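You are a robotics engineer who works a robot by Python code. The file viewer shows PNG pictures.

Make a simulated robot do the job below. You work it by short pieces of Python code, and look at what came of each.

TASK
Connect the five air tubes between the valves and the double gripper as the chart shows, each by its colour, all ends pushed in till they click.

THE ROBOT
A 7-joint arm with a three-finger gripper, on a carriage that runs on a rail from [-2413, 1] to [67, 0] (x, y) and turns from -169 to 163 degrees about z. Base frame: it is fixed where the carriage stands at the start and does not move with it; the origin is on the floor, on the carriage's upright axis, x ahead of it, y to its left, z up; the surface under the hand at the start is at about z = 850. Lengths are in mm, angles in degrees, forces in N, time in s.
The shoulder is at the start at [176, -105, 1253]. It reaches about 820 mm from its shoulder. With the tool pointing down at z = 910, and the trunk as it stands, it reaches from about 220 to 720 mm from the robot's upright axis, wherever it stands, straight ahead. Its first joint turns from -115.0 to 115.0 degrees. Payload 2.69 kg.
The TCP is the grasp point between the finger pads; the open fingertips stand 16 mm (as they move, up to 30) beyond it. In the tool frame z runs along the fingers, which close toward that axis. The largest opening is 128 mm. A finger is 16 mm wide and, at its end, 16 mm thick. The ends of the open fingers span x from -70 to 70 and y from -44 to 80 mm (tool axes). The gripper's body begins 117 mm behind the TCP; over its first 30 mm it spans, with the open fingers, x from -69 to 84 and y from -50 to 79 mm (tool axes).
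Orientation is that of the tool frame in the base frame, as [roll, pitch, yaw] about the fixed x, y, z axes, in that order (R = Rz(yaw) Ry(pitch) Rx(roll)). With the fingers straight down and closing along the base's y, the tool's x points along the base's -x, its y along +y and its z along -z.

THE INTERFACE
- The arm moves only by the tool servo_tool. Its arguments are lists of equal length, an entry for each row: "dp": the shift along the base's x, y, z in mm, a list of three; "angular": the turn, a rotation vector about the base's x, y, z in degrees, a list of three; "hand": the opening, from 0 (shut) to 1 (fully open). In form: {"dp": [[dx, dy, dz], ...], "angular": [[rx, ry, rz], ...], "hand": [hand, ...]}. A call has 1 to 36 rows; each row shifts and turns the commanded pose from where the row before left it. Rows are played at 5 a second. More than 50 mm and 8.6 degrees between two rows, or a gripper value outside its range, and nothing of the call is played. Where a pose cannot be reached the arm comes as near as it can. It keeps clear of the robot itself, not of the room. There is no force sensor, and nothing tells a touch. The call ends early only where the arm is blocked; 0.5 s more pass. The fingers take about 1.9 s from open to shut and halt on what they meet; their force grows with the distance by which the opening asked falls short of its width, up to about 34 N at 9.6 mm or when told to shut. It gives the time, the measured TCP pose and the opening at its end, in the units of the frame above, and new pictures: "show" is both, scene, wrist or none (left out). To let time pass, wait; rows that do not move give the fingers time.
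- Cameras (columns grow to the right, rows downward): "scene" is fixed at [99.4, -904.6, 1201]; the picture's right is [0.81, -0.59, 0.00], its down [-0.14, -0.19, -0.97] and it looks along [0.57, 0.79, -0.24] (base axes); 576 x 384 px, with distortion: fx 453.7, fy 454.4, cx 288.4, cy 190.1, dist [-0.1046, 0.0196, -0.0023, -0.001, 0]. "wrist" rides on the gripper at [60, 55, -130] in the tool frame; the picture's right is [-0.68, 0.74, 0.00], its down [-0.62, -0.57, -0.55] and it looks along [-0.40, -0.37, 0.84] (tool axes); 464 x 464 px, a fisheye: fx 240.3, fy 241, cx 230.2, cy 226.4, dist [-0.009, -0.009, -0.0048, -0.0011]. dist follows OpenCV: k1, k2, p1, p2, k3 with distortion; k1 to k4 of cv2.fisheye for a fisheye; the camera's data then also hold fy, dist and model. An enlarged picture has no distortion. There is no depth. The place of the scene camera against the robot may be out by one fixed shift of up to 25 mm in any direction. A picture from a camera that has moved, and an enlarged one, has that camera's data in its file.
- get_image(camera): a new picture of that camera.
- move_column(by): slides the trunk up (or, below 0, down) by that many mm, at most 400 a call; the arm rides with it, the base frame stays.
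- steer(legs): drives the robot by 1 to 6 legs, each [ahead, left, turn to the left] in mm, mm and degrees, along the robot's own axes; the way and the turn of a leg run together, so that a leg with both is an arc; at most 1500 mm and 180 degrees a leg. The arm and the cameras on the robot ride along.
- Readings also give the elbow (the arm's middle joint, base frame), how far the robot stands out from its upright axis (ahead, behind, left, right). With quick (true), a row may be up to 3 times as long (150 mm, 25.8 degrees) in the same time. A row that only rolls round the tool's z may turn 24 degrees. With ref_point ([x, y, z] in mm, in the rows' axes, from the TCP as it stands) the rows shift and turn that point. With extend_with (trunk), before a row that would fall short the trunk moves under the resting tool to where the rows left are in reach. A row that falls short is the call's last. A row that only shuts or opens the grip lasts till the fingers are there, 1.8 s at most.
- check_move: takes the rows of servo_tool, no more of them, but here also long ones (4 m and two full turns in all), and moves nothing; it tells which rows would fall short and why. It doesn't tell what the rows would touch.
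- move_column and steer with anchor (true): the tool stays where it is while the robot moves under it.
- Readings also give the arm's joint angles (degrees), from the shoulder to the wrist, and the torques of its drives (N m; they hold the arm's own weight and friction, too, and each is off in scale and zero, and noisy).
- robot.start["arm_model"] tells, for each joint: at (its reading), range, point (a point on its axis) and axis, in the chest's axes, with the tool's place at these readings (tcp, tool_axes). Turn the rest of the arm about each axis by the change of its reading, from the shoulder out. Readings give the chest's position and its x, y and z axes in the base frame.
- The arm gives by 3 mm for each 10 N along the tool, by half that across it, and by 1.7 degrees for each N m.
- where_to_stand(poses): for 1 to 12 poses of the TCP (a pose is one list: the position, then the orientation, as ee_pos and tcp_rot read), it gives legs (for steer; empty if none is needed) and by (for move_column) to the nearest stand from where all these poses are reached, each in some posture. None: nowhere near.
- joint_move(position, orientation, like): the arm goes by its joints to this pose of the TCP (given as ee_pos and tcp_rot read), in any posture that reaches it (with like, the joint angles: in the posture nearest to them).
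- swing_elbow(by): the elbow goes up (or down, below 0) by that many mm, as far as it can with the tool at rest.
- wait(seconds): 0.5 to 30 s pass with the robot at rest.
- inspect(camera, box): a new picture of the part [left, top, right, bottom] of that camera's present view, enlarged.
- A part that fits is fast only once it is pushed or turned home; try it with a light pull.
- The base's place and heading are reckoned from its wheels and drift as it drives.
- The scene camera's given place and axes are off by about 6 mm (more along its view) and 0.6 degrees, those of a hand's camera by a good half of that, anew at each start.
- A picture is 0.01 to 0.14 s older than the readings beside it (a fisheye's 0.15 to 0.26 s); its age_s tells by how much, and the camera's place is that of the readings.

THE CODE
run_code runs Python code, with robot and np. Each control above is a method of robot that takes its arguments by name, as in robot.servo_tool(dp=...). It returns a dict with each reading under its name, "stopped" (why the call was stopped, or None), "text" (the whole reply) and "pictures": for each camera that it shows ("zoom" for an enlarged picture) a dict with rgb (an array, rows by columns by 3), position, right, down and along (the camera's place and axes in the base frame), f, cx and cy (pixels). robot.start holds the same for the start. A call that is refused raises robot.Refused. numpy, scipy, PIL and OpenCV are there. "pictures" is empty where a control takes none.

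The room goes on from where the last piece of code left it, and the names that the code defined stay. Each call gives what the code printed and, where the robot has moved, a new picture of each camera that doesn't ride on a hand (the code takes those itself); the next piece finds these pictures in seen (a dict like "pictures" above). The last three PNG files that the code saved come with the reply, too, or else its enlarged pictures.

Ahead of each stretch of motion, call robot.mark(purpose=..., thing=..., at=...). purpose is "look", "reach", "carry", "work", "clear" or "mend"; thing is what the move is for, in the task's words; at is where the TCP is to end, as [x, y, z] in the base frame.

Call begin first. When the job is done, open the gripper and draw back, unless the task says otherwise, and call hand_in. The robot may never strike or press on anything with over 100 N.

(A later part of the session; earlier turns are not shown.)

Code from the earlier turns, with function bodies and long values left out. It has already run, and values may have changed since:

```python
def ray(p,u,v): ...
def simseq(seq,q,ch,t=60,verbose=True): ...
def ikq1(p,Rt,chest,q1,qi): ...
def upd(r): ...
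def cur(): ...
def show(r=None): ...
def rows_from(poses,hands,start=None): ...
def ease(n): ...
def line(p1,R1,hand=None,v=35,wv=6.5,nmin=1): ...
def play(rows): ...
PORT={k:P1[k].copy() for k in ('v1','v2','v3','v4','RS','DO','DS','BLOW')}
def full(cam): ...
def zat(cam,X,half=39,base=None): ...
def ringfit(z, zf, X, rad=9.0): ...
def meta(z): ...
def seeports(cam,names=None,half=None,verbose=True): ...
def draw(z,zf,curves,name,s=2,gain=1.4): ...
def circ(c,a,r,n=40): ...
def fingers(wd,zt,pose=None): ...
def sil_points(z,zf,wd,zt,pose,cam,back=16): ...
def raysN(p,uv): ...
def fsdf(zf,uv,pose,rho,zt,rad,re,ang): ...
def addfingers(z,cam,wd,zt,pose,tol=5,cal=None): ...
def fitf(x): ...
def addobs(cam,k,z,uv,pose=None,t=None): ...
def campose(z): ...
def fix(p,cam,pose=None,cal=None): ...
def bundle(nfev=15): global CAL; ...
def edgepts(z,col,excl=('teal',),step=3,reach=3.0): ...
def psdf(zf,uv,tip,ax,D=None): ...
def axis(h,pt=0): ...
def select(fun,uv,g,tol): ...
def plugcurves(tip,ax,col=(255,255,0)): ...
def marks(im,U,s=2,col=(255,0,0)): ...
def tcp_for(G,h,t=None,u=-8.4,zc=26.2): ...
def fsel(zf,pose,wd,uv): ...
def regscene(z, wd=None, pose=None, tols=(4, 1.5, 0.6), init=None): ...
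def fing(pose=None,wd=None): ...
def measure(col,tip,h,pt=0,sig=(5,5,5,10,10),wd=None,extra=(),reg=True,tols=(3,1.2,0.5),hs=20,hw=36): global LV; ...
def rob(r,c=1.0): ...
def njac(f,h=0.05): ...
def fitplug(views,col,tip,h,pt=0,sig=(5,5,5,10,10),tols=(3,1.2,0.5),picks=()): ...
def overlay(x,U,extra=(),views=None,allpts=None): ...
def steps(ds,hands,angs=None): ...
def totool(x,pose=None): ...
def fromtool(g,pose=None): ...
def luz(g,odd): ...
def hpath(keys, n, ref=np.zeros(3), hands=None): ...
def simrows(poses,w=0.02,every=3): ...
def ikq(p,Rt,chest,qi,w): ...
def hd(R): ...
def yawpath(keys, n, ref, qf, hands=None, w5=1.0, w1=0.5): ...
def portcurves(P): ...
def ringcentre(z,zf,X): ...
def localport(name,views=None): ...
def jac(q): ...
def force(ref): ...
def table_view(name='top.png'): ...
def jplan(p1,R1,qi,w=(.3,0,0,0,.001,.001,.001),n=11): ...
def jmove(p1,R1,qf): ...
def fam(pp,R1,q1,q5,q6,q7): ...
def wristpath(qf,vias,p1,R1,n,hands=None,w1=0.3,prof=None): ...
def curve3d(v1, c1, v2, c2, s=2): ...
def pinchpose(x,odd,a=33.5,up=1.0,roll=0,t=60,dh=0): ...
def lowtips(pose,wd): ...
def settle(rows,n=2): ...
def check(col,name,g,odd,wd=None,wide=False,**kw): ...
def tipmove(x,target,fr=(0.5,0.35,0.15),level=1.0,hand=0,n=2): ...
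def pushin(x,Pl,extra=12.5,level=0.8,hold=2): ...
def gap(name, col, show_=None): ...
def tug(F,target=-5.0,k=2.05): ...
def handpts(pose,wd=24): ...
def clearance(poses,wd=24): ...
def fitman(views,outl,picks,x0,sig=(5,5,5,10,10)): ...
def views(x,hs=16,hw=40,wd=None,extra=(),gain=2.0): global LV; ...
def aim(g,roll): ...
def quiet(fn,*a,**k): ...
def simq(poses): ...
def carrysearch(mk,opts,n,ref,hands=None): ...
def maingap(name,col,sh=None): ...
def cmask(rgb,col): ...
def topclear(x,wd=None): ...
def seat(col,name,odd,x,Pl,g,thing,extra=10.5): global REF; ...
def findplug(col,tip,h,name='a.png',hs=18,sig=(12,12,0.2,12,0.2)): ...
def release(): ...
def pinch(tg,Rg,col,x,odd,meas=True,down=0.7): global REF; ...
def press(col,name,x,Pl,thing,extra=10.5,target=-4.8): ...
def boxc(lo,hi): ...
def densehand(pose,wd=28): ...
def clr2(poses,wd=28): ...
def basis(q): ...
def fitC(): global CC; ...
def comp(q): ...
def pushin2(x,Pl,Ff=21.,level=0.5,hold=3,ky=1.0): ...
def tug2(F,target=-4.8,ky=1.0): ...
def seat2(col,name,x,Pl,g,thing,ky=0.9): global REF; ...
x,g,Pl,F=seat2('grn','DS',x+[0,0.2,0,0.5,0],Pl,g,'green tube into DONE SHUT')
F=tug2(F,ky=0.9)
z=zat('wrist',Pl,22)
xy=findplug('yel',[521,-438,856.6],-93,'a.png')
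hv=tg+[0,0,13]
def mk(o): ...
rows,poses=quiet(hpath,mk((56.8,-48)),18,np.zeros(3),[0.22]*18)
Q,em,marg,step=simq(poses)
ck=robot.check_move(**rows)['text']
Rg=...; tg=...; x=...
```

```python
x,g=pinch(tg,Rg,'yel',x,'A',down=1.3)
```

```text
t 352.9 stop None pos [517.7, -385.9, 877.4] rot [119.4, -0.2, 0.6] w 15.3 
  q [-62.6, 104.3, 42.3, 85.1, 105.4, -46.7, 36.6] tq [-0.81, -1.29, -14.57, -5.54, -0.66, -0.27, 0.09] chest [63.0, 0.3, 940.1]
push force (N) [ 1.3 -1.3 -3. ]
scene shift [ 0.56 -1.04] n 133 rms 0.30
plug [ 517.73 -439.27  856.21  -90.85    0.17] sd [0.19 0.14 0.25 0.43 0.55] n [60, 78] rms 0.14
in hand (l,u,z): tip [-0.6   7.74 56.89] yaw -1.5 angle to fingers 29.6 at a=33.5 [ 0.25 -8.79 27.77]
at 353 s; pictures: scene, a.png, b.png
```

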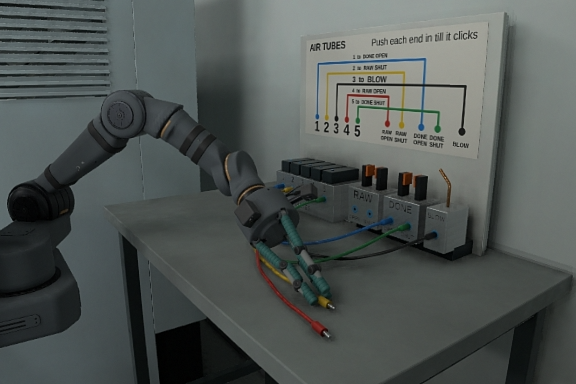

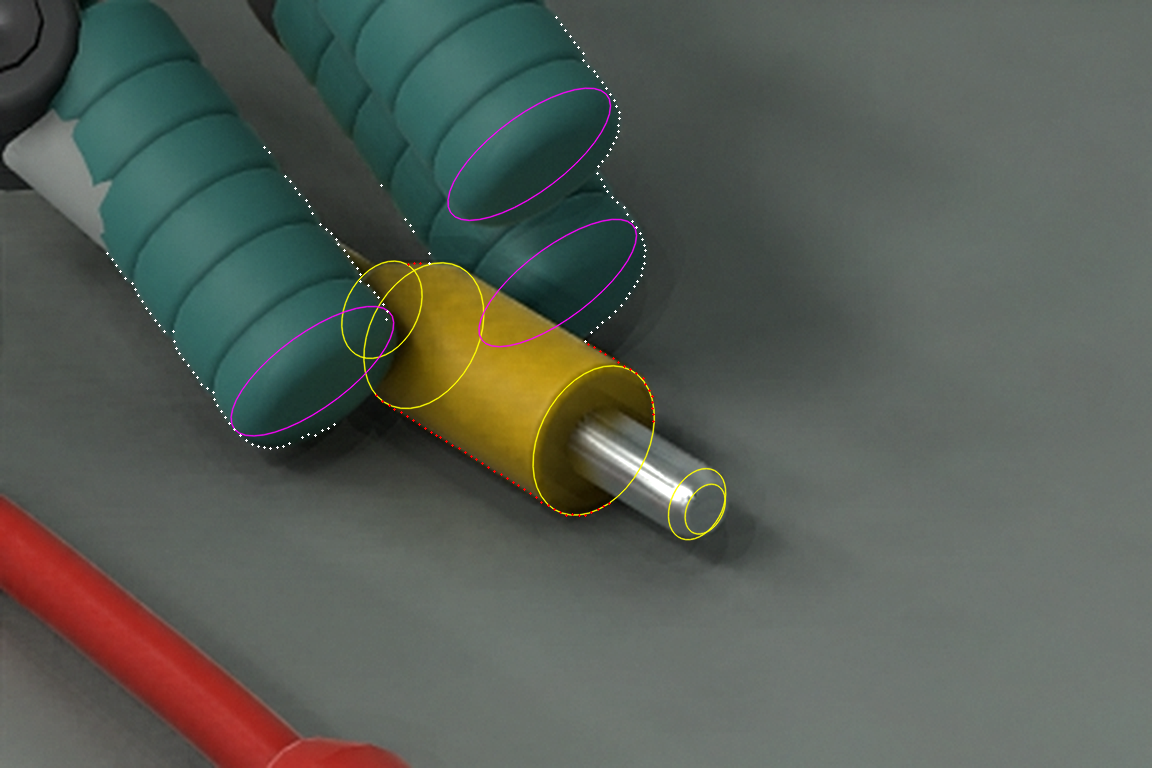

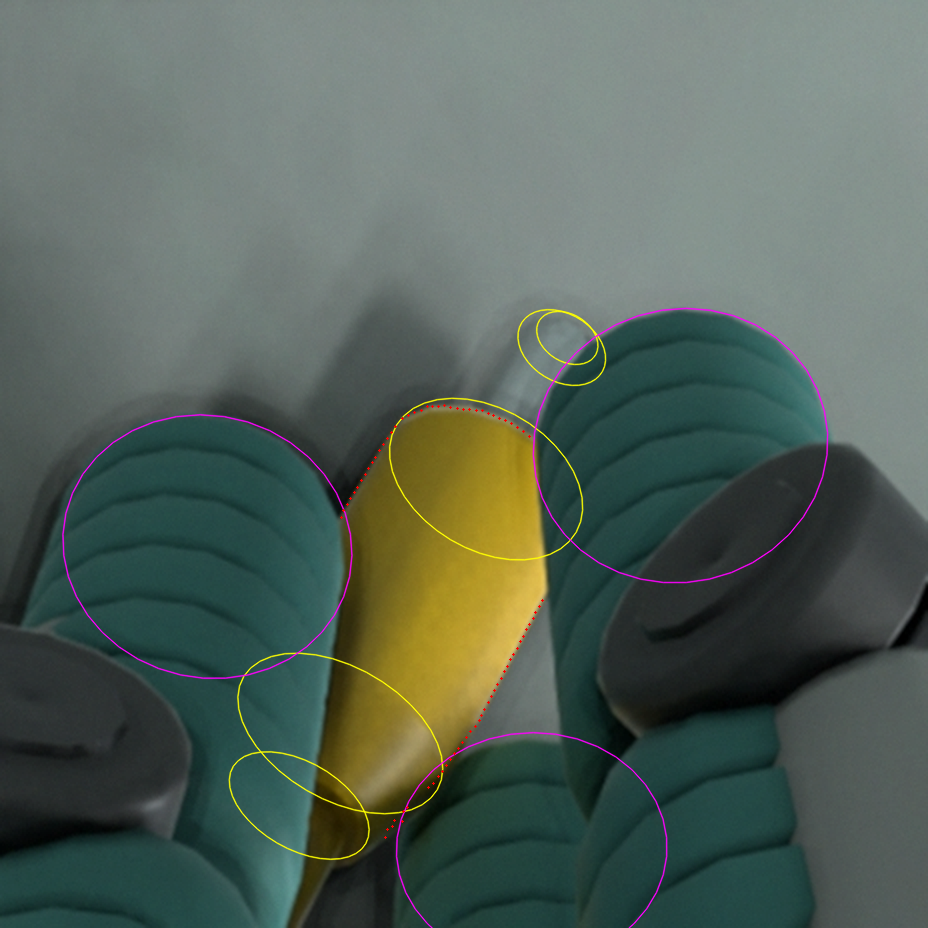

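```python
h1,t1=aim(g,0); print(h1,t1); P=PORT['RS']; print(P)
def mk(o):
    tm=o
    return [([528,-434,888],-86,(tm+120)/3,0),([610,-385,932],-58,tm,0),([700,-280,945],-26,tm,0),([766,-228,920],-6,(tm+2*t1)/3,0),(P-[12,0,-1],h1,t1,0)]
for o in [68,64,60,57,54,51,48]:
    rows,poses=quiet(hpath,mk(o),19,g[0],[0]*19); Q,em,marg,step=simq(poses); print(o,np.round(Q[-1]),round(em,1),round(marg),round(step),'q6',np.round(Q[::2,5]),'q5',np.round(Q[::2,4]), np.linalg.norm(rows['angular'],axis=1).max().round(1))
```

```text
1.4516105373267318 60.42702192230081
[ 807.76 -219.91  904.76]
68 [-29.  80.  30.  95. -85. -52. 172.] 0.1 0 39 q6 [-47. -45. -39. -29. -16. -11. -23. -35. -45. -51.] q5 [105. 103.  94.  77.  61.  -8. -53. -71. -81. -84.] 6.6
64 [-62. 112.  50.  57.  50.  57. -12.] 0.2 51 12 q6 [-47. -44. -37. -24. -10.   2.  16.  30.  43.  53.] q5 [105. 106.  99.  86.  75.  78.  79.  69.  60.  52.] 6.5
60 [-48. 100.  40.  76.  58.  55. -24.] 0.0 41 8 q6 [-47. -43. -35. -21.  -6.   8.  21.  33.  43.  52.] q5 [105. 108. 105.  99.  92.  84.  76.  70.  65.  60.] 6.5
57 [-17.  68.  25. 104.  73.  50. -41.] 0.0 24 9 q6 [-47. -43. -34. -20.  -4.   9.  21.  32.  41.  48.] q5 [105. 110. 111. 111. 109.  94.  81.  77.  77.  75.] 6.6
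54 [ 59. -41.  17. 117. 123.  25. -57.] 0.0 8 22 q6 [-47. -42. -34. -20.  -7.  -5.  -6.  -1.  11.  21.] q5 [105. 113. 117. 124. 139. 148. 154. 154. 143. 128.] 6.6
51 [ 69. -54.  20. 112. 125.  21. -55.] 0.0 0 26 q6 [-47. -42. -34. -23. -14. -12. -14.  -8.   5.  16.] q5 [105. 115. 123. 139. 164. 164. 164. 164. 155. 130.] 6.7
48 [ 72. -59.  22. 110. 125.  20. -54.] 0.1 0 30 q6 [-47. -42. -35. -27. -20. -21. -22. -15.  -0.  14.] q5 [105. 117. 129. 150. 164. 164. 164. 164. 162. 128.] 6.8
at 353 s; pictures: none, as the robot has not moved
```

```python
rows,poses=quiet(hpath,mk(58.5),19,g[0],[0]*19); ck=robot.check_move(**rows)['text']; print(ck,clr2(poses,15))
if 'every' in ck:
    robot.mark(purpose='carry',thing='yellow tube, gripper end to RAW SHUT',at=[float(v) for v in poses[-1][0]])
    r=play(settle(rows,3))
    x,g,Pl=check('yel','RS',g,'A',wide=False); print(comp(r['joint angles'])[0])
```

```text
every row is in reach {'fing': (29.7, 'grip'), 'body': (151.9, 'jaws'), 'box': (152.9, 'jaws'), 'cam': (141.1, 'jaws')}
t 359.4 stop None pos [742.6, -218.6, 926.0] rot [120.3, 0.2, 91.4] w 15.3 
  q [-16.9, 67.0, 24.0, 104.8, 72.6, 49.5, -39.3] tq [-0.34, -1.1, -13.01, -6.17, 1.03, 1.04, 0.1] chest [63.3, -0.0, 937.5]
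scene shift [-1.02  0.05] n 147 rms 0.23
plug [ 795.56 -218.87  903.5    -2.11   -1.47] sd [0.12 0.2  0.25 0.48 0.52] n [38, 76] rms 0.15
in hand (l,u,z): tip [-1.48  7.27 57.06] yaw -3.5 angle to fingers 28.8 at a=33.5 [ 0.57 -8.84 27.76]
  ring [ 0.    1.09 -0.16] 90 8.75
  ring [ 0.   -0.32 -1.06] 69 8.79
port RS [ 806.63 -219.81  904.9 ] miss [0.15, 0.16]
tip-port [-11.07   0.94  -1.4 ] heading, pitch [-2.11 -1.47]
[0.49 0.15 0.01]
at 359 s; pictures: scene, a.png, b.png
```

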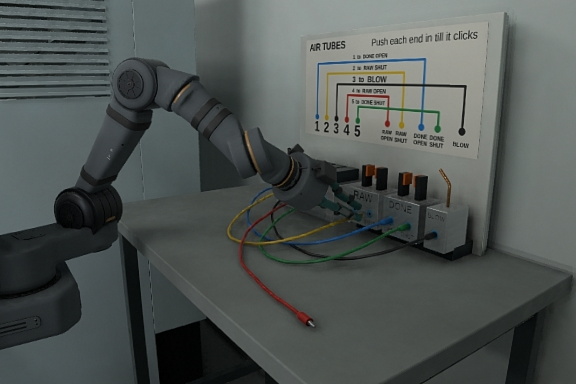

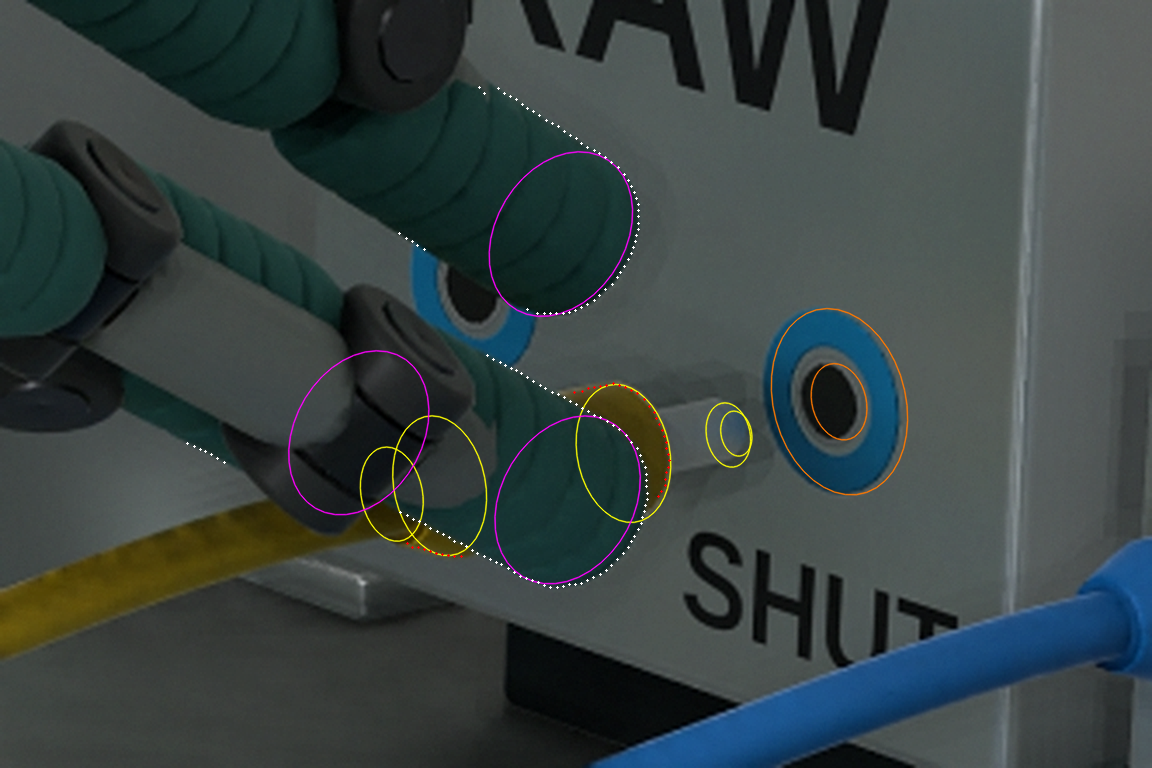

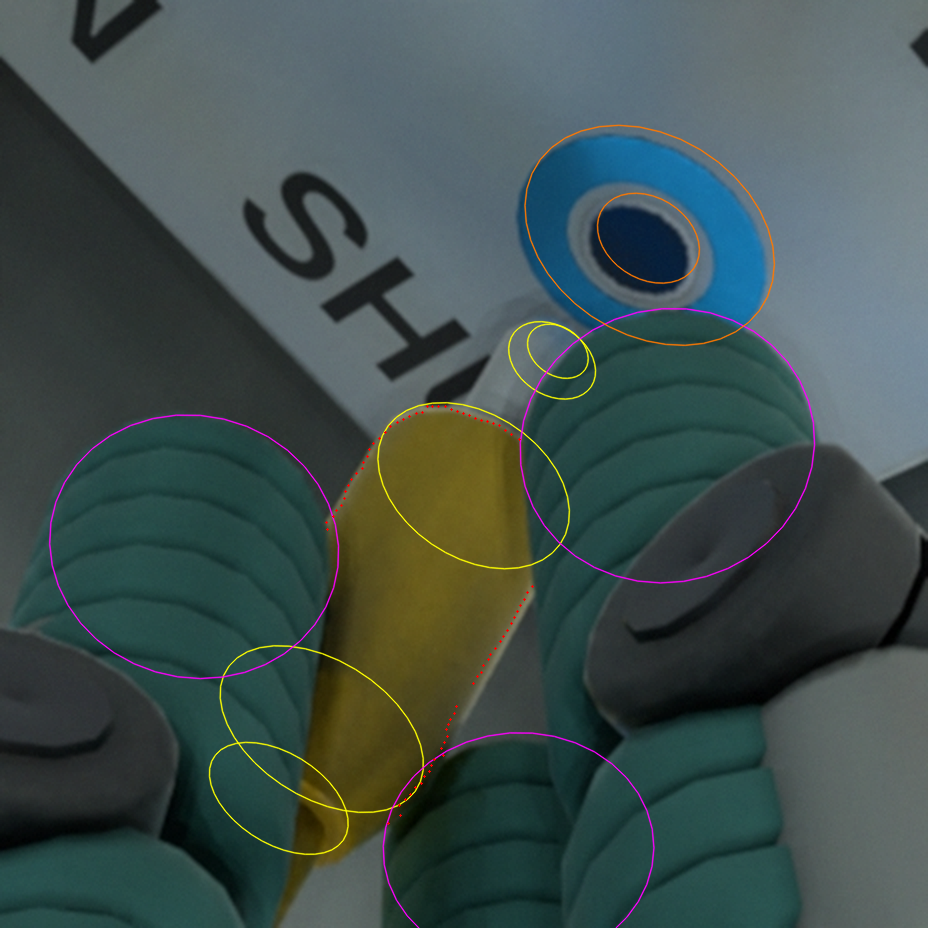

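```python
x,g,Pl,F=seat2('yel','RS',x+[0,0.2,0.1,1.0,0.5],Pl,g,'yellow tube into RAW SHUT',ky=0.8)
```

```text
t 362.7 stop None pos [750.5, -221.1, 925.6] rot [119.4, 0.3, 92.6] w 15.3 
  q [-15.8, 65.8, 25.7, 102.8, 72.2, 51.1, -40.1] tq [-0.58, -0.84, -13.3, -6.2, 1.15, 1.02, 0.06] chest [63.2, 0.1, 937.5]
scene shift [-1.79 -0.47] n 145 rms 0.24
plug [ 803.68 -220.47  904.46   -1.23    0.65] sd [0.13 0.21 0.26 0.5  0.55] n [35, 69] rms 0.17
in hand (l,u,z): tip [-1.67  7.66 56.69] yaw -3.8 angle to fingers 30.0 at a=33.5 [ 0.57 -9.07 27.75]
  ring [ 0.    2.31 -1.06] 78 8.77
  ring [ 0.    0.83 -1.91] 54 8.81
port RS [ 806.58 -218.67  904.07] miss [0.11, 0.12]
tip-port [-2.9  -1.8   0.39] heading, pitch [-1.23  0.65]
top finger clear 3.58
[[1.4, 1.8, -0.4], [3.0, 0.0, 0.0], [4.0, 0.0, 0.0], [4.5, 0.5, 0.0], [4.5, 0.7, 0.0], [4.0, 0.1, 0.0], [3.0, 0.7, 0.0], [2.0, 0.5, 0.0]]
t 365.0 stop None pos [768.5, -220.5, 927.7] rot [120.4, -0.1, 92.8] w 15.3 
  q [-14.3, 61.4, 27.3, 98.7, 70.0, 48.4, -33.9] tq [-4.01, -4.99, -14.13, -9.35, 2.81, 1.88, 0.03] chest [61.6, -0.2, 936.2]
push force (N) [16.6 -0.5 -0.3]
tip by hand pose [14.71 -0.88  1.55] gap pressed [(-1.38, 0.36), (-0.07, 0.89), (0.93, 0.63), (1.98, 0.62), (2.98, 0.3), (4.58, 0.3), (5.18, 0.49)]
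scene shift [-1.35  1.32] n 182 rms 0.26
at 365 s; pictures: scene, a.png, b.png
```

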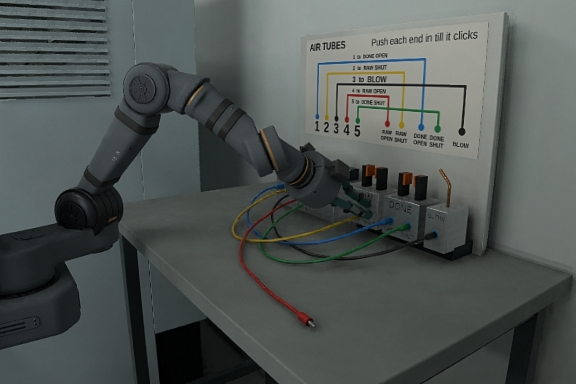

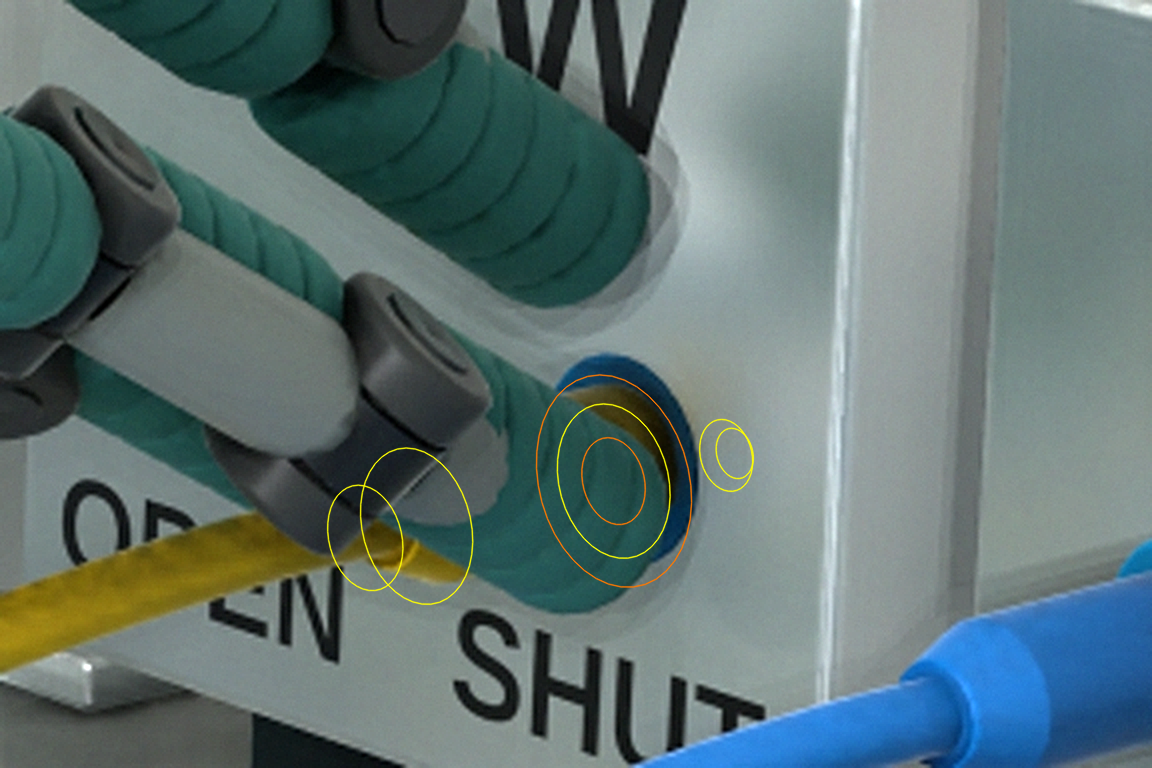

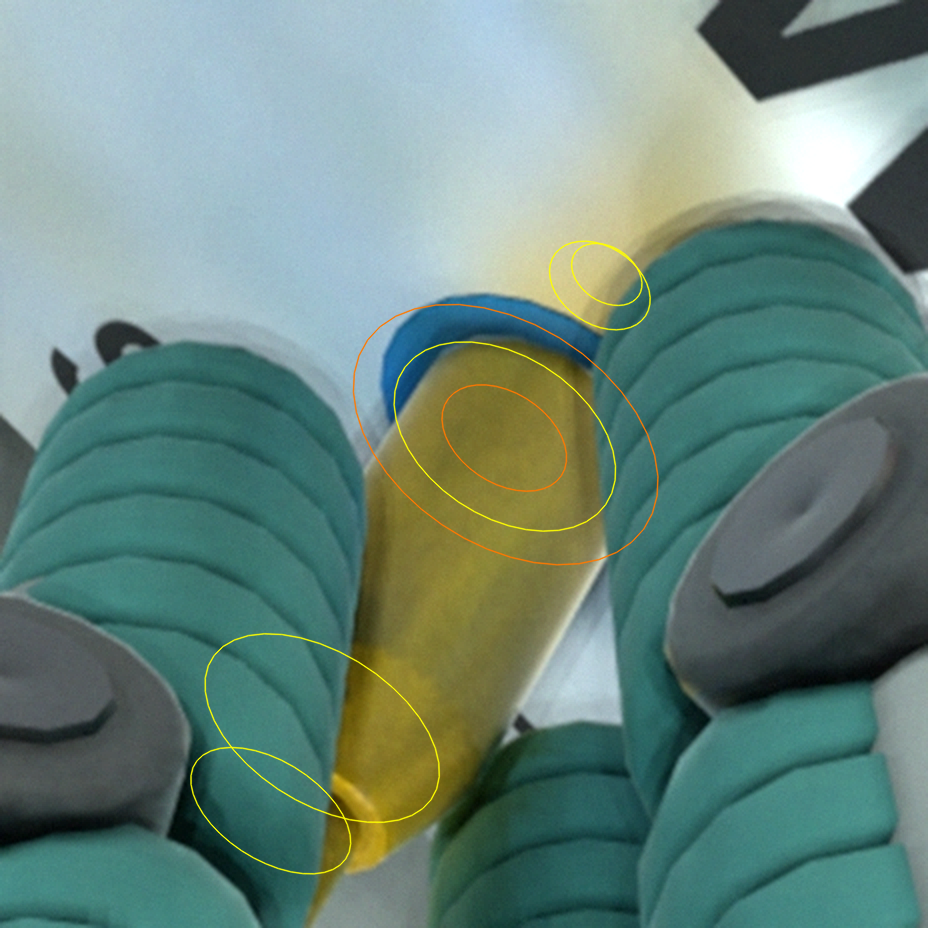

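```python
F=tug2(F,target=-5.5,ky=0.8); z=zat('wrist',Pl,22); draw(z,fix(z,'wrist'),[],'c.png',gain=2.4); print(fromtool(g)[:3]-Pl, gap('RS','yel'))
table_view(); b=fix(full('scene'),'scene'); o,d=ray(b,312,324); X=o+d*(856.6-o[2])/d[2]; print(X)
xr=findplug('red',X,-92,'b.png')
```

```text
t 368.2 stop None pos [768.1, -220.7, 927.2] rot [119.6, -0.2, 93.0] w 15.3 
  q [-14.7, 62.6, 27.4, 99.4, 71.3, 49.6, -36.4] tq [0.15, -0.03, -13.66, -6.11, 0.94, 0.86, 0.0] chest [63.2, 0.5, 936.9]
push force (N) [-2.9 -0.2  0.7]
[14.61 -0.85  1.79] [(-1.27, 0.35), (-1.12, 0.35), (-0.92, 0.36), (-0.07, 0.73), (0.93, 0.57), (2.03, 0.6), (2.18, 0.6), (5.23, 0.36)]
[ 462.09 -453.17  856.6 ]
plug [ 460.92 -461.94  856.59  -94.34   -0.01] sd [0.3  0.35 0.2  0.44 0.19] n [102] rms 0.07
at 370 s; pictures: scene, c.png, top.png, b.png
```

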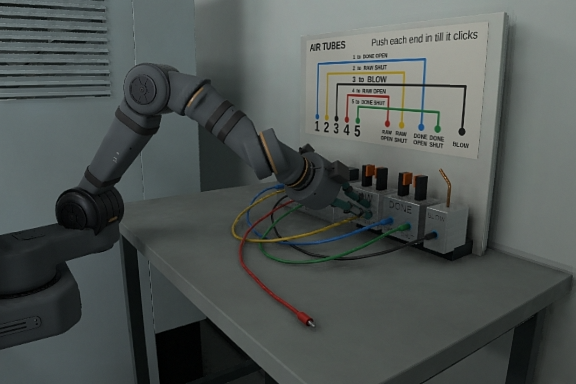

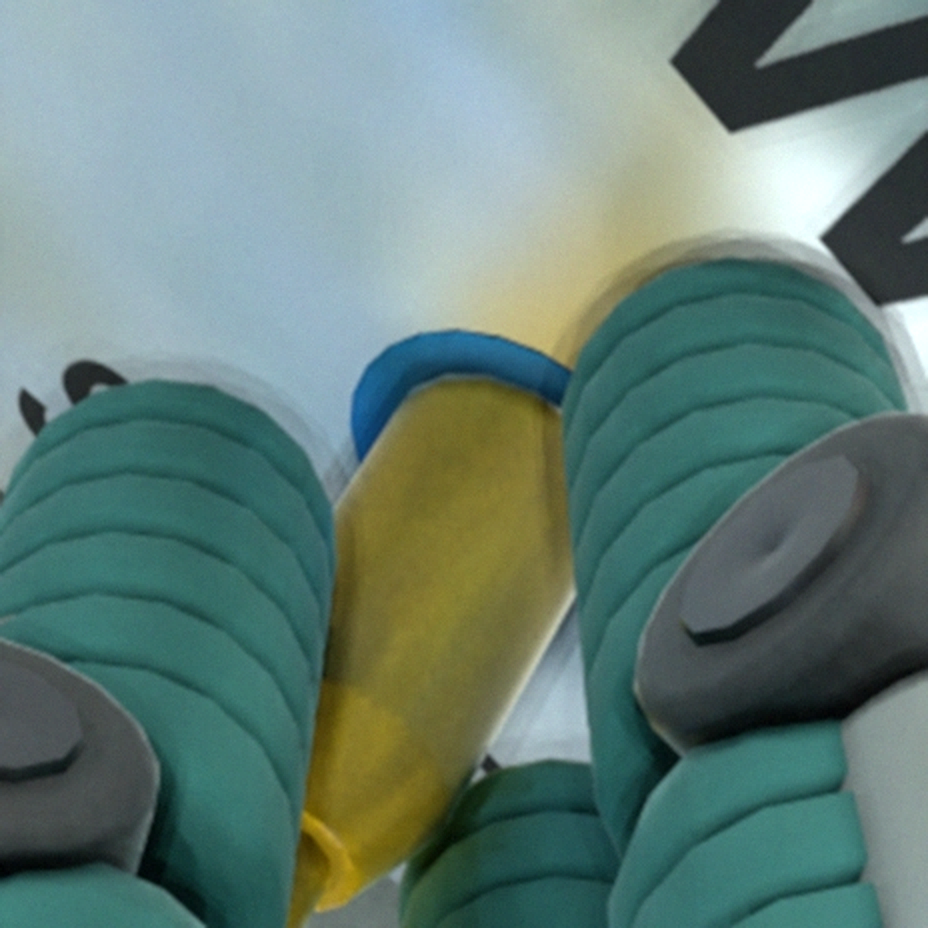

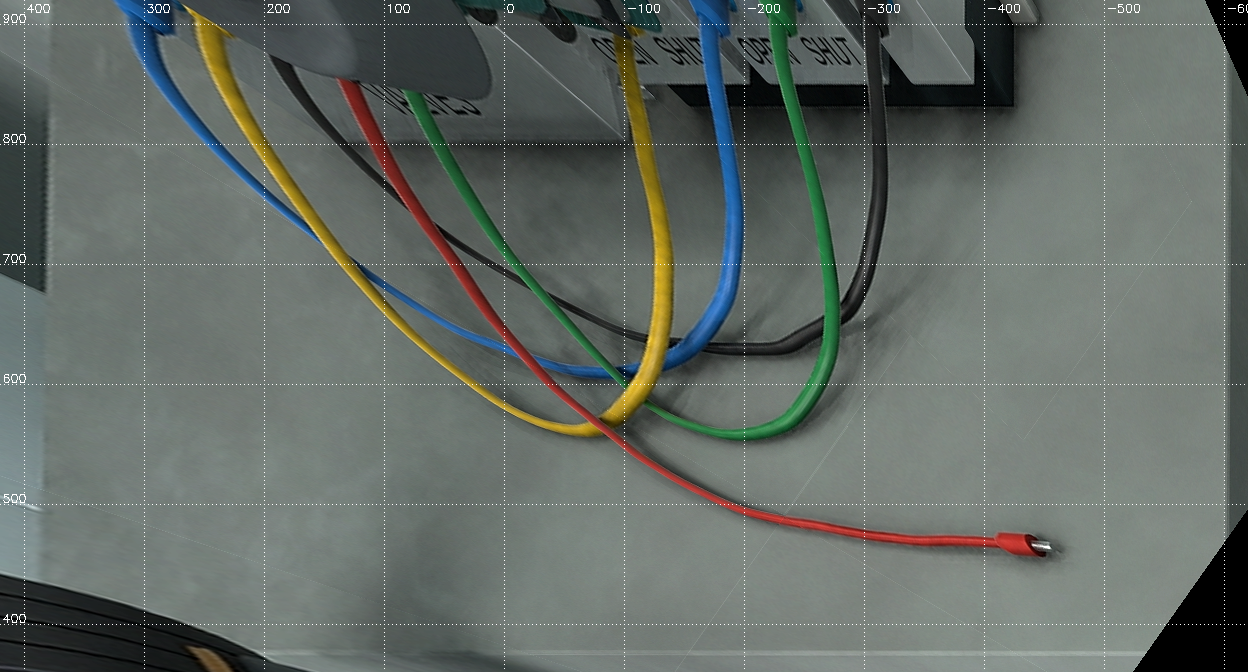

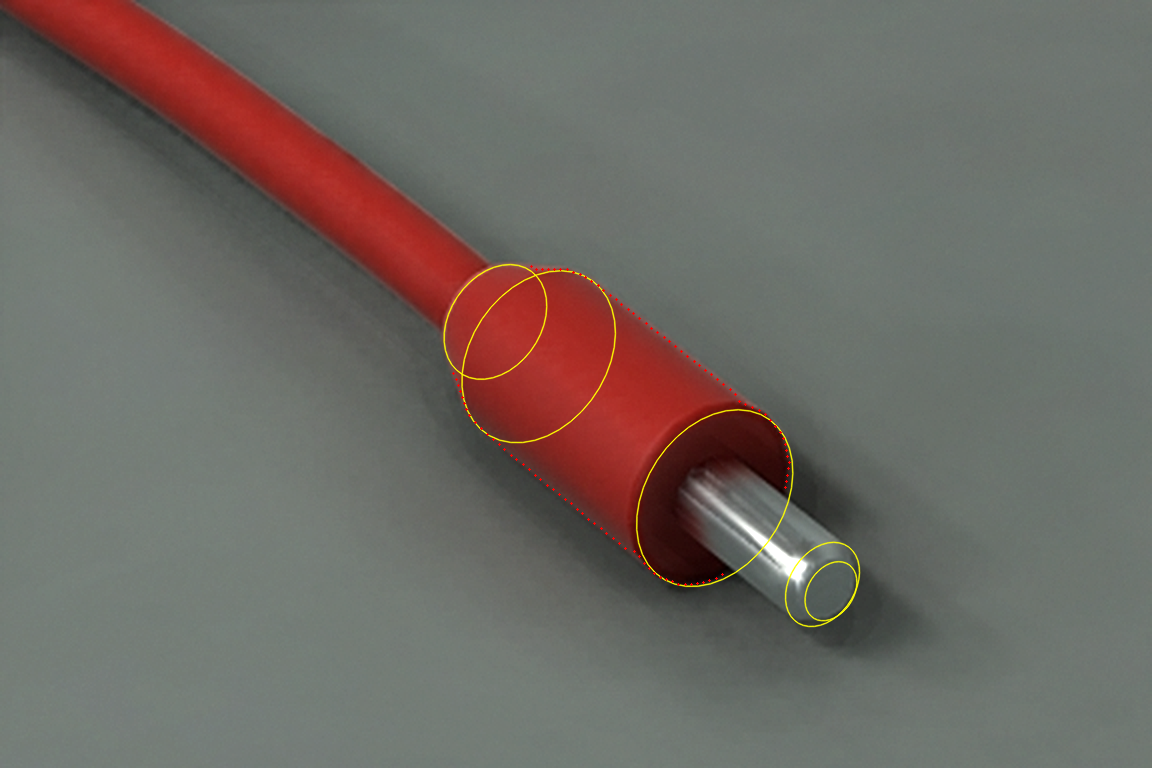

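```python
robot.mark(purpose='clear',thing='yellow tube at RAW SHUT',at=[float(v) for v in cur()[0]+[-12,0,23]])
release(); print(gap('RS','yel','c.png'))
tg,Rg=pinchpose(xr+[-1,-0.7,0.1,0,0],'A',a=33.5,up=0.7); print(tg,hd(Rg)); hv=tg+[0,0,13]
def mk(o):
    tm,hm=o
    return [([705,-242,972],hm*.3,(tm+60)/2,0),([595,-325,962],hm,tm,0),([485,-398,915],-86,(tm+180)/4,0),(hv,xr[3],60,0)]
for o in [(64,-50),(60,-50),(58,-50),(56,-50),(54,-50),(52,-50),(50,-50),(48,-50)]:
    rows,poses=quiet(hpath,mk(o),19,np.zeros(3),[0.22]*19); Q,em,marg,step=simq(poses); print(o,np.round(Q[-1]),round(em,1),round(marg),round(step),'q6',np.round(Q[::2,5]),'q5',np.round(Q[::2,4]),'q4',Q[:,3].max().round(), np.linalg.norm(rows['angular'],axis=1).max().round(1))
```

```text
t 371.8 stop None pos [754.2, -222.5, 949.1] rot [119.6, -0.2, 93.0] w 28.7 
  q [-13.2, 62.5, 23.3, 100.5, 66.9, 51.6, -32.8] tq [-0.27, -0.99, -12.74, -6.53, 1.21, 0.9, 0.0] chest [62.8, 0.6, 936.9]
[(-0.07, 2.35)]
[ 463.87 -410.6   877.42] [-94.34  60.    -0.  ]
(64, -50) [-65. 112.  41.  83. 110. -47.  30.] 62.9 0 97 q6 [ 52.  45.  37.  27.  19.  15.  16.  14.   9. -45.] q5 [ 67.  73.  83.  99. 124. 164. 164. 164. 164. 109.] q4 121.0 6.3
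(60, -50) [-73. 118.  45.  75. 116. -49.  25.] 0.1 28 17 q6 [ 52.  45.  35.  25.  15.  -0. -17. -29. -39. -46.] q5 [ 67.  71.  77.  88. 105. 119. 113. 111. 113. 115.] q4 115.0 6.3
(58, -50) [-59. 107.  38.  88. 106. -46.  34.] 0.0 27 9 q6 [ 52.  44.  35.  24.  13.   1. -13. -25. -35. -43.] q5 [ 67.  70.  74.  82.  93. 104. 102. 101. 103. 106.] q4 115.0 6.3
(56, -50) [-33.  81.  26. 111.  92. -46.  52.] 0.0 23 7 q6 [ 52.  44.  34.  23.  12.  -0. -12. -24. -35. -43.] q5 [67. 69. 70. 75. 78. 83. 83. 84. 87. 91.] q4 119.0 6.3
(54, -50) [-82. 126.  50.  65. -85.  52. 172.] 0.2 0 40 q6 [52. 44. 34. 23. 12.  7. 16. 28. 38. 48.] q5 [ 67.  67.  67.  67.  59.   7. -52. -73. -83. -84.] q4 116.0 6.3
(52, -50) [-82. 126.  50.  65. -85.  52. 172.] 0.1 0 29 q6 [52. 44. 34. 23. 15. 11. 16. 27. 37. 48.] q5 [ 67.  66.  64.  60.  42.   1. -46. -71. -82. -84.] q4 113.0 6.3
(50, -50) [-82. 126.  50.  65. -85.  52. 172.] 0.0 0 22 q6 [52. 44. 34. 24. 18. 16. 18. 26. 37. 48.] q5 [ 67.  65.  60.  52.  31.  -2. -40. -69. -82. -84.] q4 111.0 6.3
(48, -50) [-82. 126.  50.  65. -85.  52. 172.] 0.0 0 20 q6 [52. 44. 34. 26. 21. 20. 20. 26. 36. 48.] q5 [ 67.  64.  57.  45.  22.  -4. -35. -66. -81. -84.] q4 108.0 6.4
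at 372 s; pictures: scene, c.png
```

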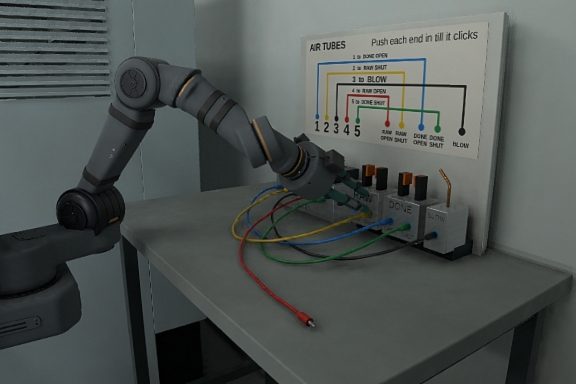

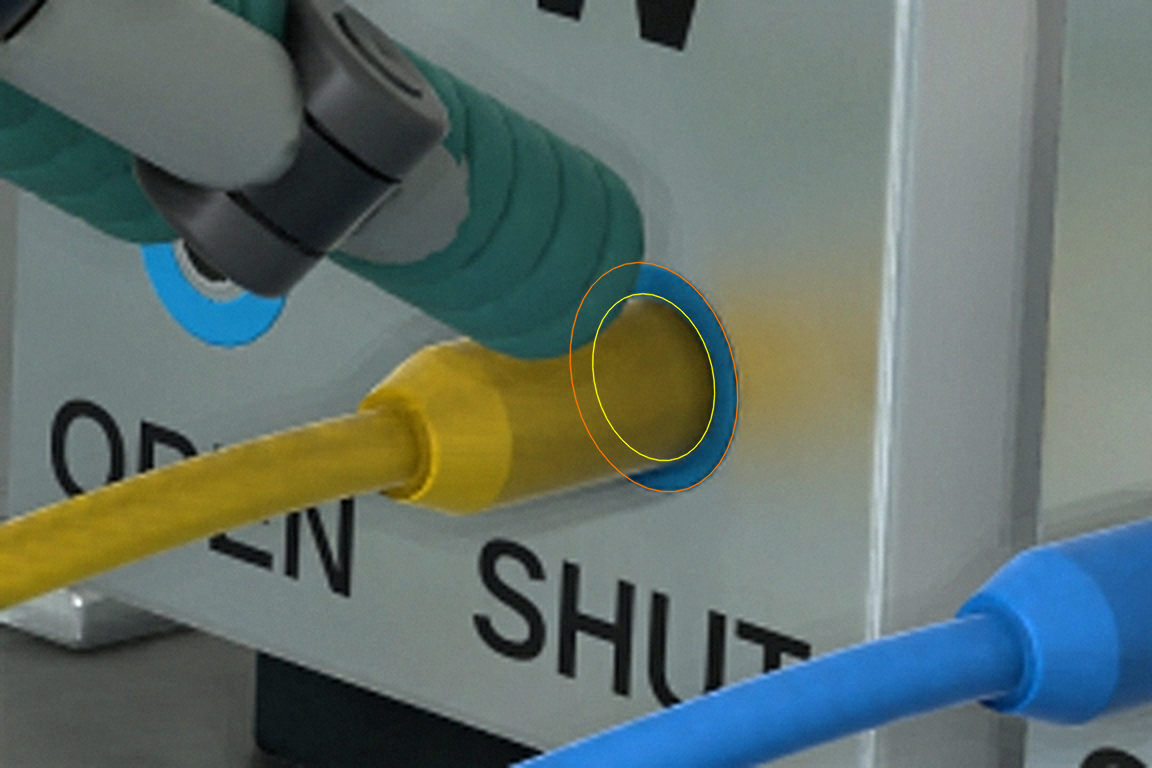

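```python
rows,poses=quiet(hpath,mk((57.2,-50)),19,np.zeros(3),[0.22]*19); Q,em,marg,step=simq(poses); ck=robot.check_move(**rows)['text']; print(np.round(Q[-1]),step,ck)
if 'every' in ck:
    robot.mark(purpose='reach',thing='red tube, gripper end',at=[float(v) for v in tg])
    r=play(settle(rows,3))
    x=measure('red',xr[:3],xr[3],0,sig=(5,5,1.0,8,0.3)); tg,Rg=pinchpose(x,'A',a=33.5,up=0.7); print('to go',tg-cur()[0],hd(cur()[1]))
```

```text
[-52. 100.  35.  95. 102. -45.  39.] 7.828399167937246 every row is in reach
t 376.3 stop None pos [464.9, -408.7, 890.6] rot [119.8, 0.4, -3.9] w 28.7 
  q [-58.4, 106.0, 37.5, 90.1, 104.6, -45.6, 35.8] tq [-0.27, -1.09, -15.76, -6.17, -0.94, -0.89, 0.0] chest [64.2, -0.2, 938.2]
scene shift [-0.97 -0.85] n 201 rms 0.16
plug [ 459.22 -462.48  856.47  -94.63    0.09] sd [0.15 0.1  0.12 0.34 0.25] n [91, 93] rms 0.10
to go [ -1.47  -1.76 -13.4 ] [-94.13  60.2   -0.46]
at 376 s; pictures: scene, a.png, b.png
```

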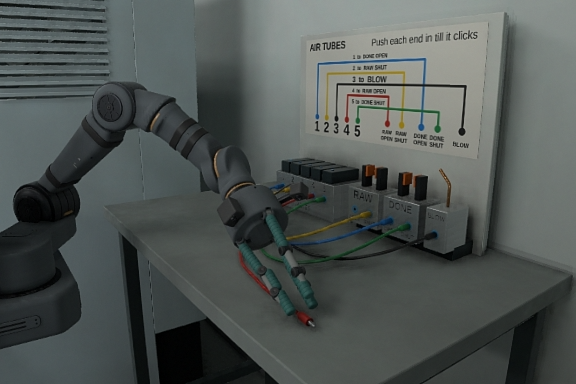

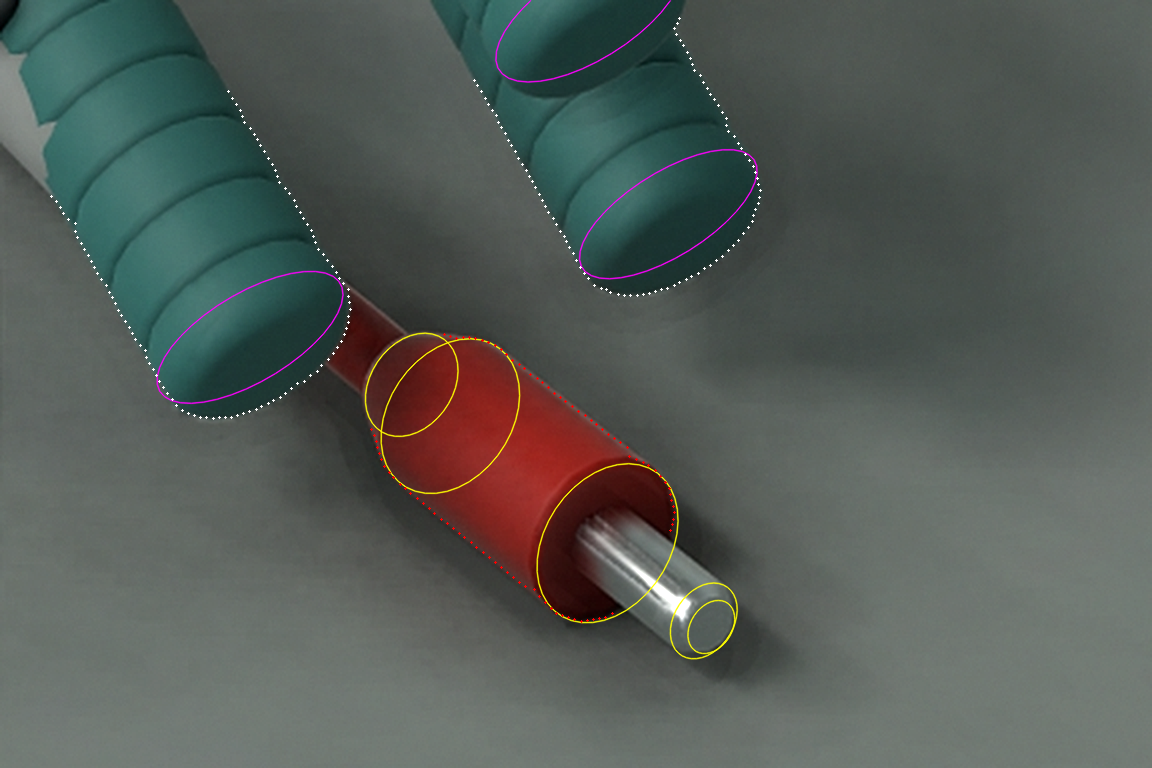

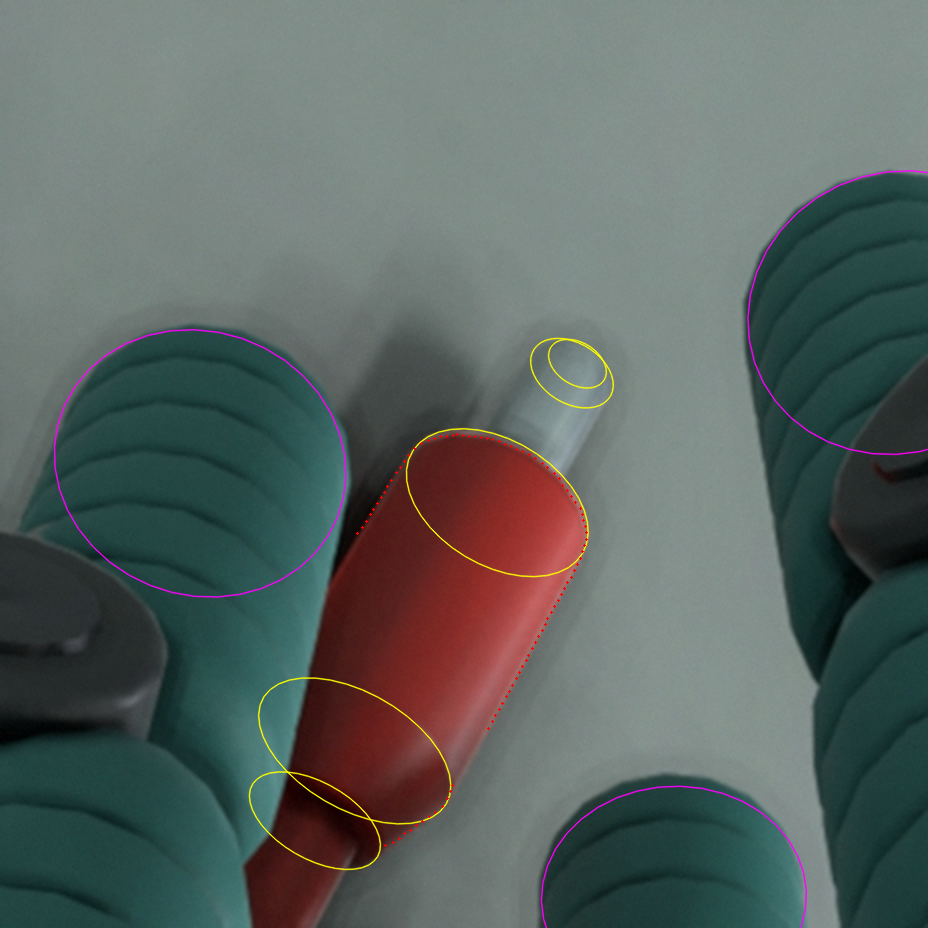

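```python
x,g=pinch(tg,Rg,'red',x,'A',down=1.3)
h1,t1=aim(g,0); print(h1,t1); P=PORT['RO']; print(P)
def mk(o):
    tm=o
    return [([470,-455,888],-89,(tm+120)/3,0),([565,-380,935],-60,tm,0),([685,-245,950],-26,tm,0),([764,-181,922],-5,(tm+2*t1)/3,0),(P-[12,0,-1],h1,t1,0)]
for o in [64,61,59,57,55,53]:
    rows,poses=quiet(hpath,mk(o),20,g[0],[0]*20); Q,em,marg,step=simq(poses); print(o,np.round(Q[-1]),round(em,1),round(marg),round(step),'q6',np.round(Q[::2,5]),'q5',np.round(Q[::2,4]), np.linalg.norm(rows['angular'],axis=1).max().round(1))
```

```text
t 382.7 stop None pos [461.9, -411.3, 878.6] rot [119.8, -0.2, -4.7] w 15.1 
  q [-59.0, 106.8, 39.5, 89.8, 102.8, -45.7, 39.0] tq [-0.98, -1.42, -13.28, -5.14, -0.53, -0.1, 0.1] chest [63.9, 0.1, 938.2]
push force (N) [ 1.2 -0.4 -3.7]
scene shift [-0.55 -0.74] n 185 rms 0.33
plug [ 457.61 -463.61  857.11  -94.74    0.15] sd [0.17 0.14 0.24 0.37 0.53] n [67, 84] rms 0.14
in hand (l,u,z): tip [-0.07  7.43 56.22] yaw -0.0 angle to fingers 29.9 at a=33.5 [-0.04 -9.29 27.19]
0.0431381855392769 60.05244343782635
[ 807.82 -172.06  904.75]
64 [-42.  89.  29.  96. -84. -46. 172.] 0.3 0 57 q6 [-46. -41. -34. -25. -15.  -6. -14. -26. -36. -44. -46.] q5 [103.  99.  91.  80.  68.  30. -54. -71. -80. -83. -84.] 6.1
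61 [-73. 117.  46.  64.  54.  48.  -9.] 0.0 43 6 q6 [-46. -40. -32. -21. -10.  -0.  10.  21.  33.  43.  48.] q5 [103. 101.  96.  88.  80.  74.  70.  66.  62.  57.  54.] 6.1
59 [-58. 104.  37.  81.  64.  47. -22.] 0.0 36 6 q6 [-46. -40. -31. -20.  -7.   4.  14.  25.  35.  43.  47.] q5 [103. 102.  99.  95.  89.  83.  77.  71.  68.  66.  64.] 6.1
57 [-34.  81.  25. 103.  76.  45. -37.] 0.0 22 7 q6 [-46. -39. -30. -18.  -5.   7.  16.  26.  35.  42.  45.] q5 [103. 104. 103. 103. 101.  90.  80.  74.  75.  75.  76.] 6.1
55 [ 37. -20.   9. 129. 131.  26. -65.] 0.1 1 23 q6 [-46. -39. -29. -18.  -5.  -4.  -7.  -6.   5.  17.  26.] q5 [103. 105. 107. 112. 122. 134. 142. 145. 140. 134. 131.] 6.1
53 [ 50. -39.  12. 124. 144.  21. -71.] 0.1 0 20 q6 [-46. -38. -29. -18.  -8.  -9. -11. -10.   1.  12.  21.] q5 [103. 107. 111. 123. 147. 162. 164. 164. 162. 152. 144.] 6.1
at 383 s; pictures: scene, a.png, b.png
```

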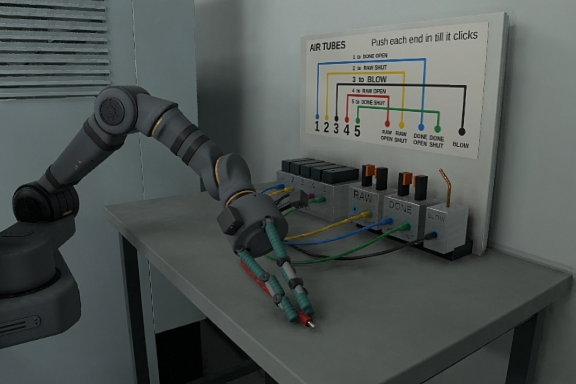

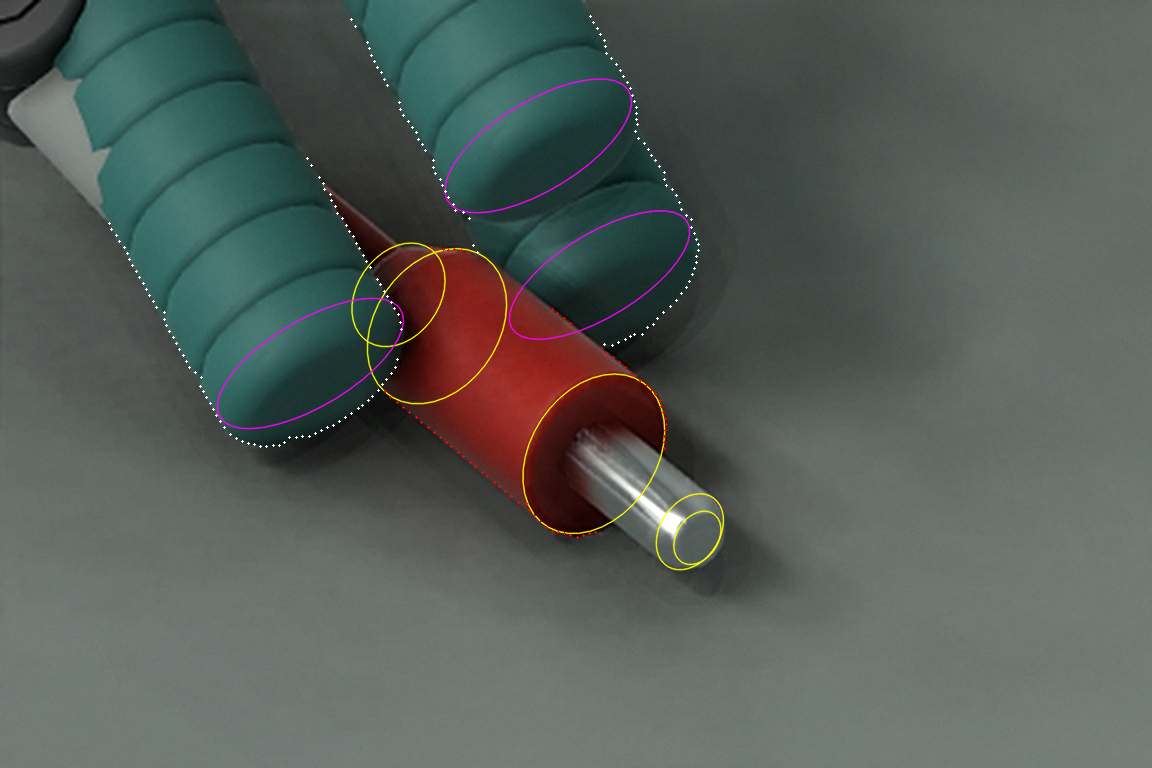

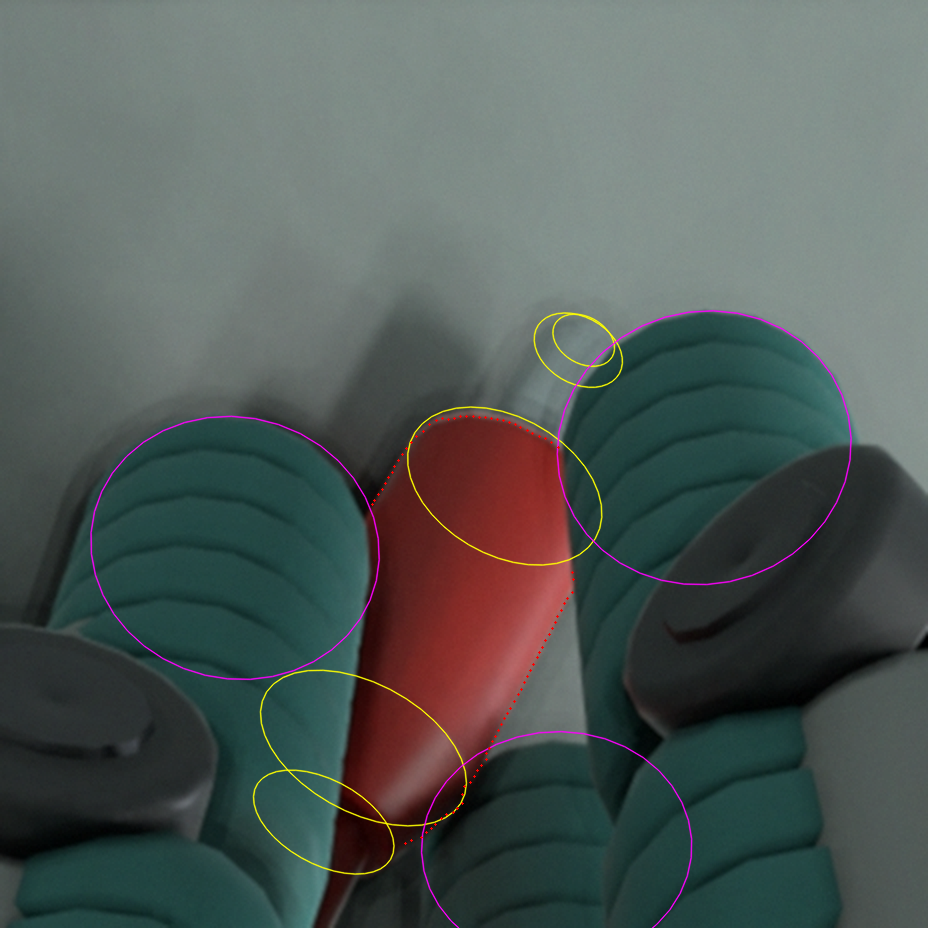

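```python
rows,poses=quiet(hpath,mk(58.5),20,g[0],[0]*20); ck=robot.check_move(**rows)['text']; print(ck,clr2(poses,15)); gp=g
if 'every' in ck:
    robot.mark(purpose='carry',thing='red tube, gripper end to RAW OPEN',at=[float(v) for v in poses[-1][0]])
    r=play(settle(rows,3))
    x,g,Pl=check('red','RO',g,'A',wide=False); print(comp(r['joint angles'])[0], fromtool(gp))
```

```text
every row is in reach {'fing': (28.8, 'grip'), 'body': (150.5, 'jaws'), 'box': (152.5, 'jaws'), 'cam': (139.6, 'jaws')}
t 389.4 stop None pos [743.9, -172.8, 924.4] rot [120.5, 0.0, 90.0] w 15.1 
  q [-45.2, 92.1, 30.9, 92.7, 69.4, 45.8, -29.1] tq [-0.38, -0.92, -14.69, -6.5, 1.03, 0.86, 0.11] chest [64.3, -0.3, 937.9]
scene shift [-1.16 -0.07] n 123 rms 0.26
plug [ 796.12 -173.93  902.06   -2.09   -1.2 ] sd [0.11 0.2  0.24 0.48 0.51] n [40, 56] rms 0.15
in hand (l,u,z): tip [-1.13  7.25 56.33] yaw -2.1 angle to fingers 29.3 at a=33.5 [ 0.09 -9.13 27.14]
  ring [ 0.    1.49 -0.41] 90 8.75
  ring [ 0.    0.24 -1.24] 83 8.78
port RO [ 806.84 -171.46  904.58] miss [0.15, 0.16]
tip-port [-10.73  -2.47  -2.52] heading, pitch [-2.09 -1.2 ]
[0.48 0.14 0.01] [ 796.11 -172.87  902.27   -0.04   -0.55]
at 389 s; pictures: scene, a.png, b.png
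```

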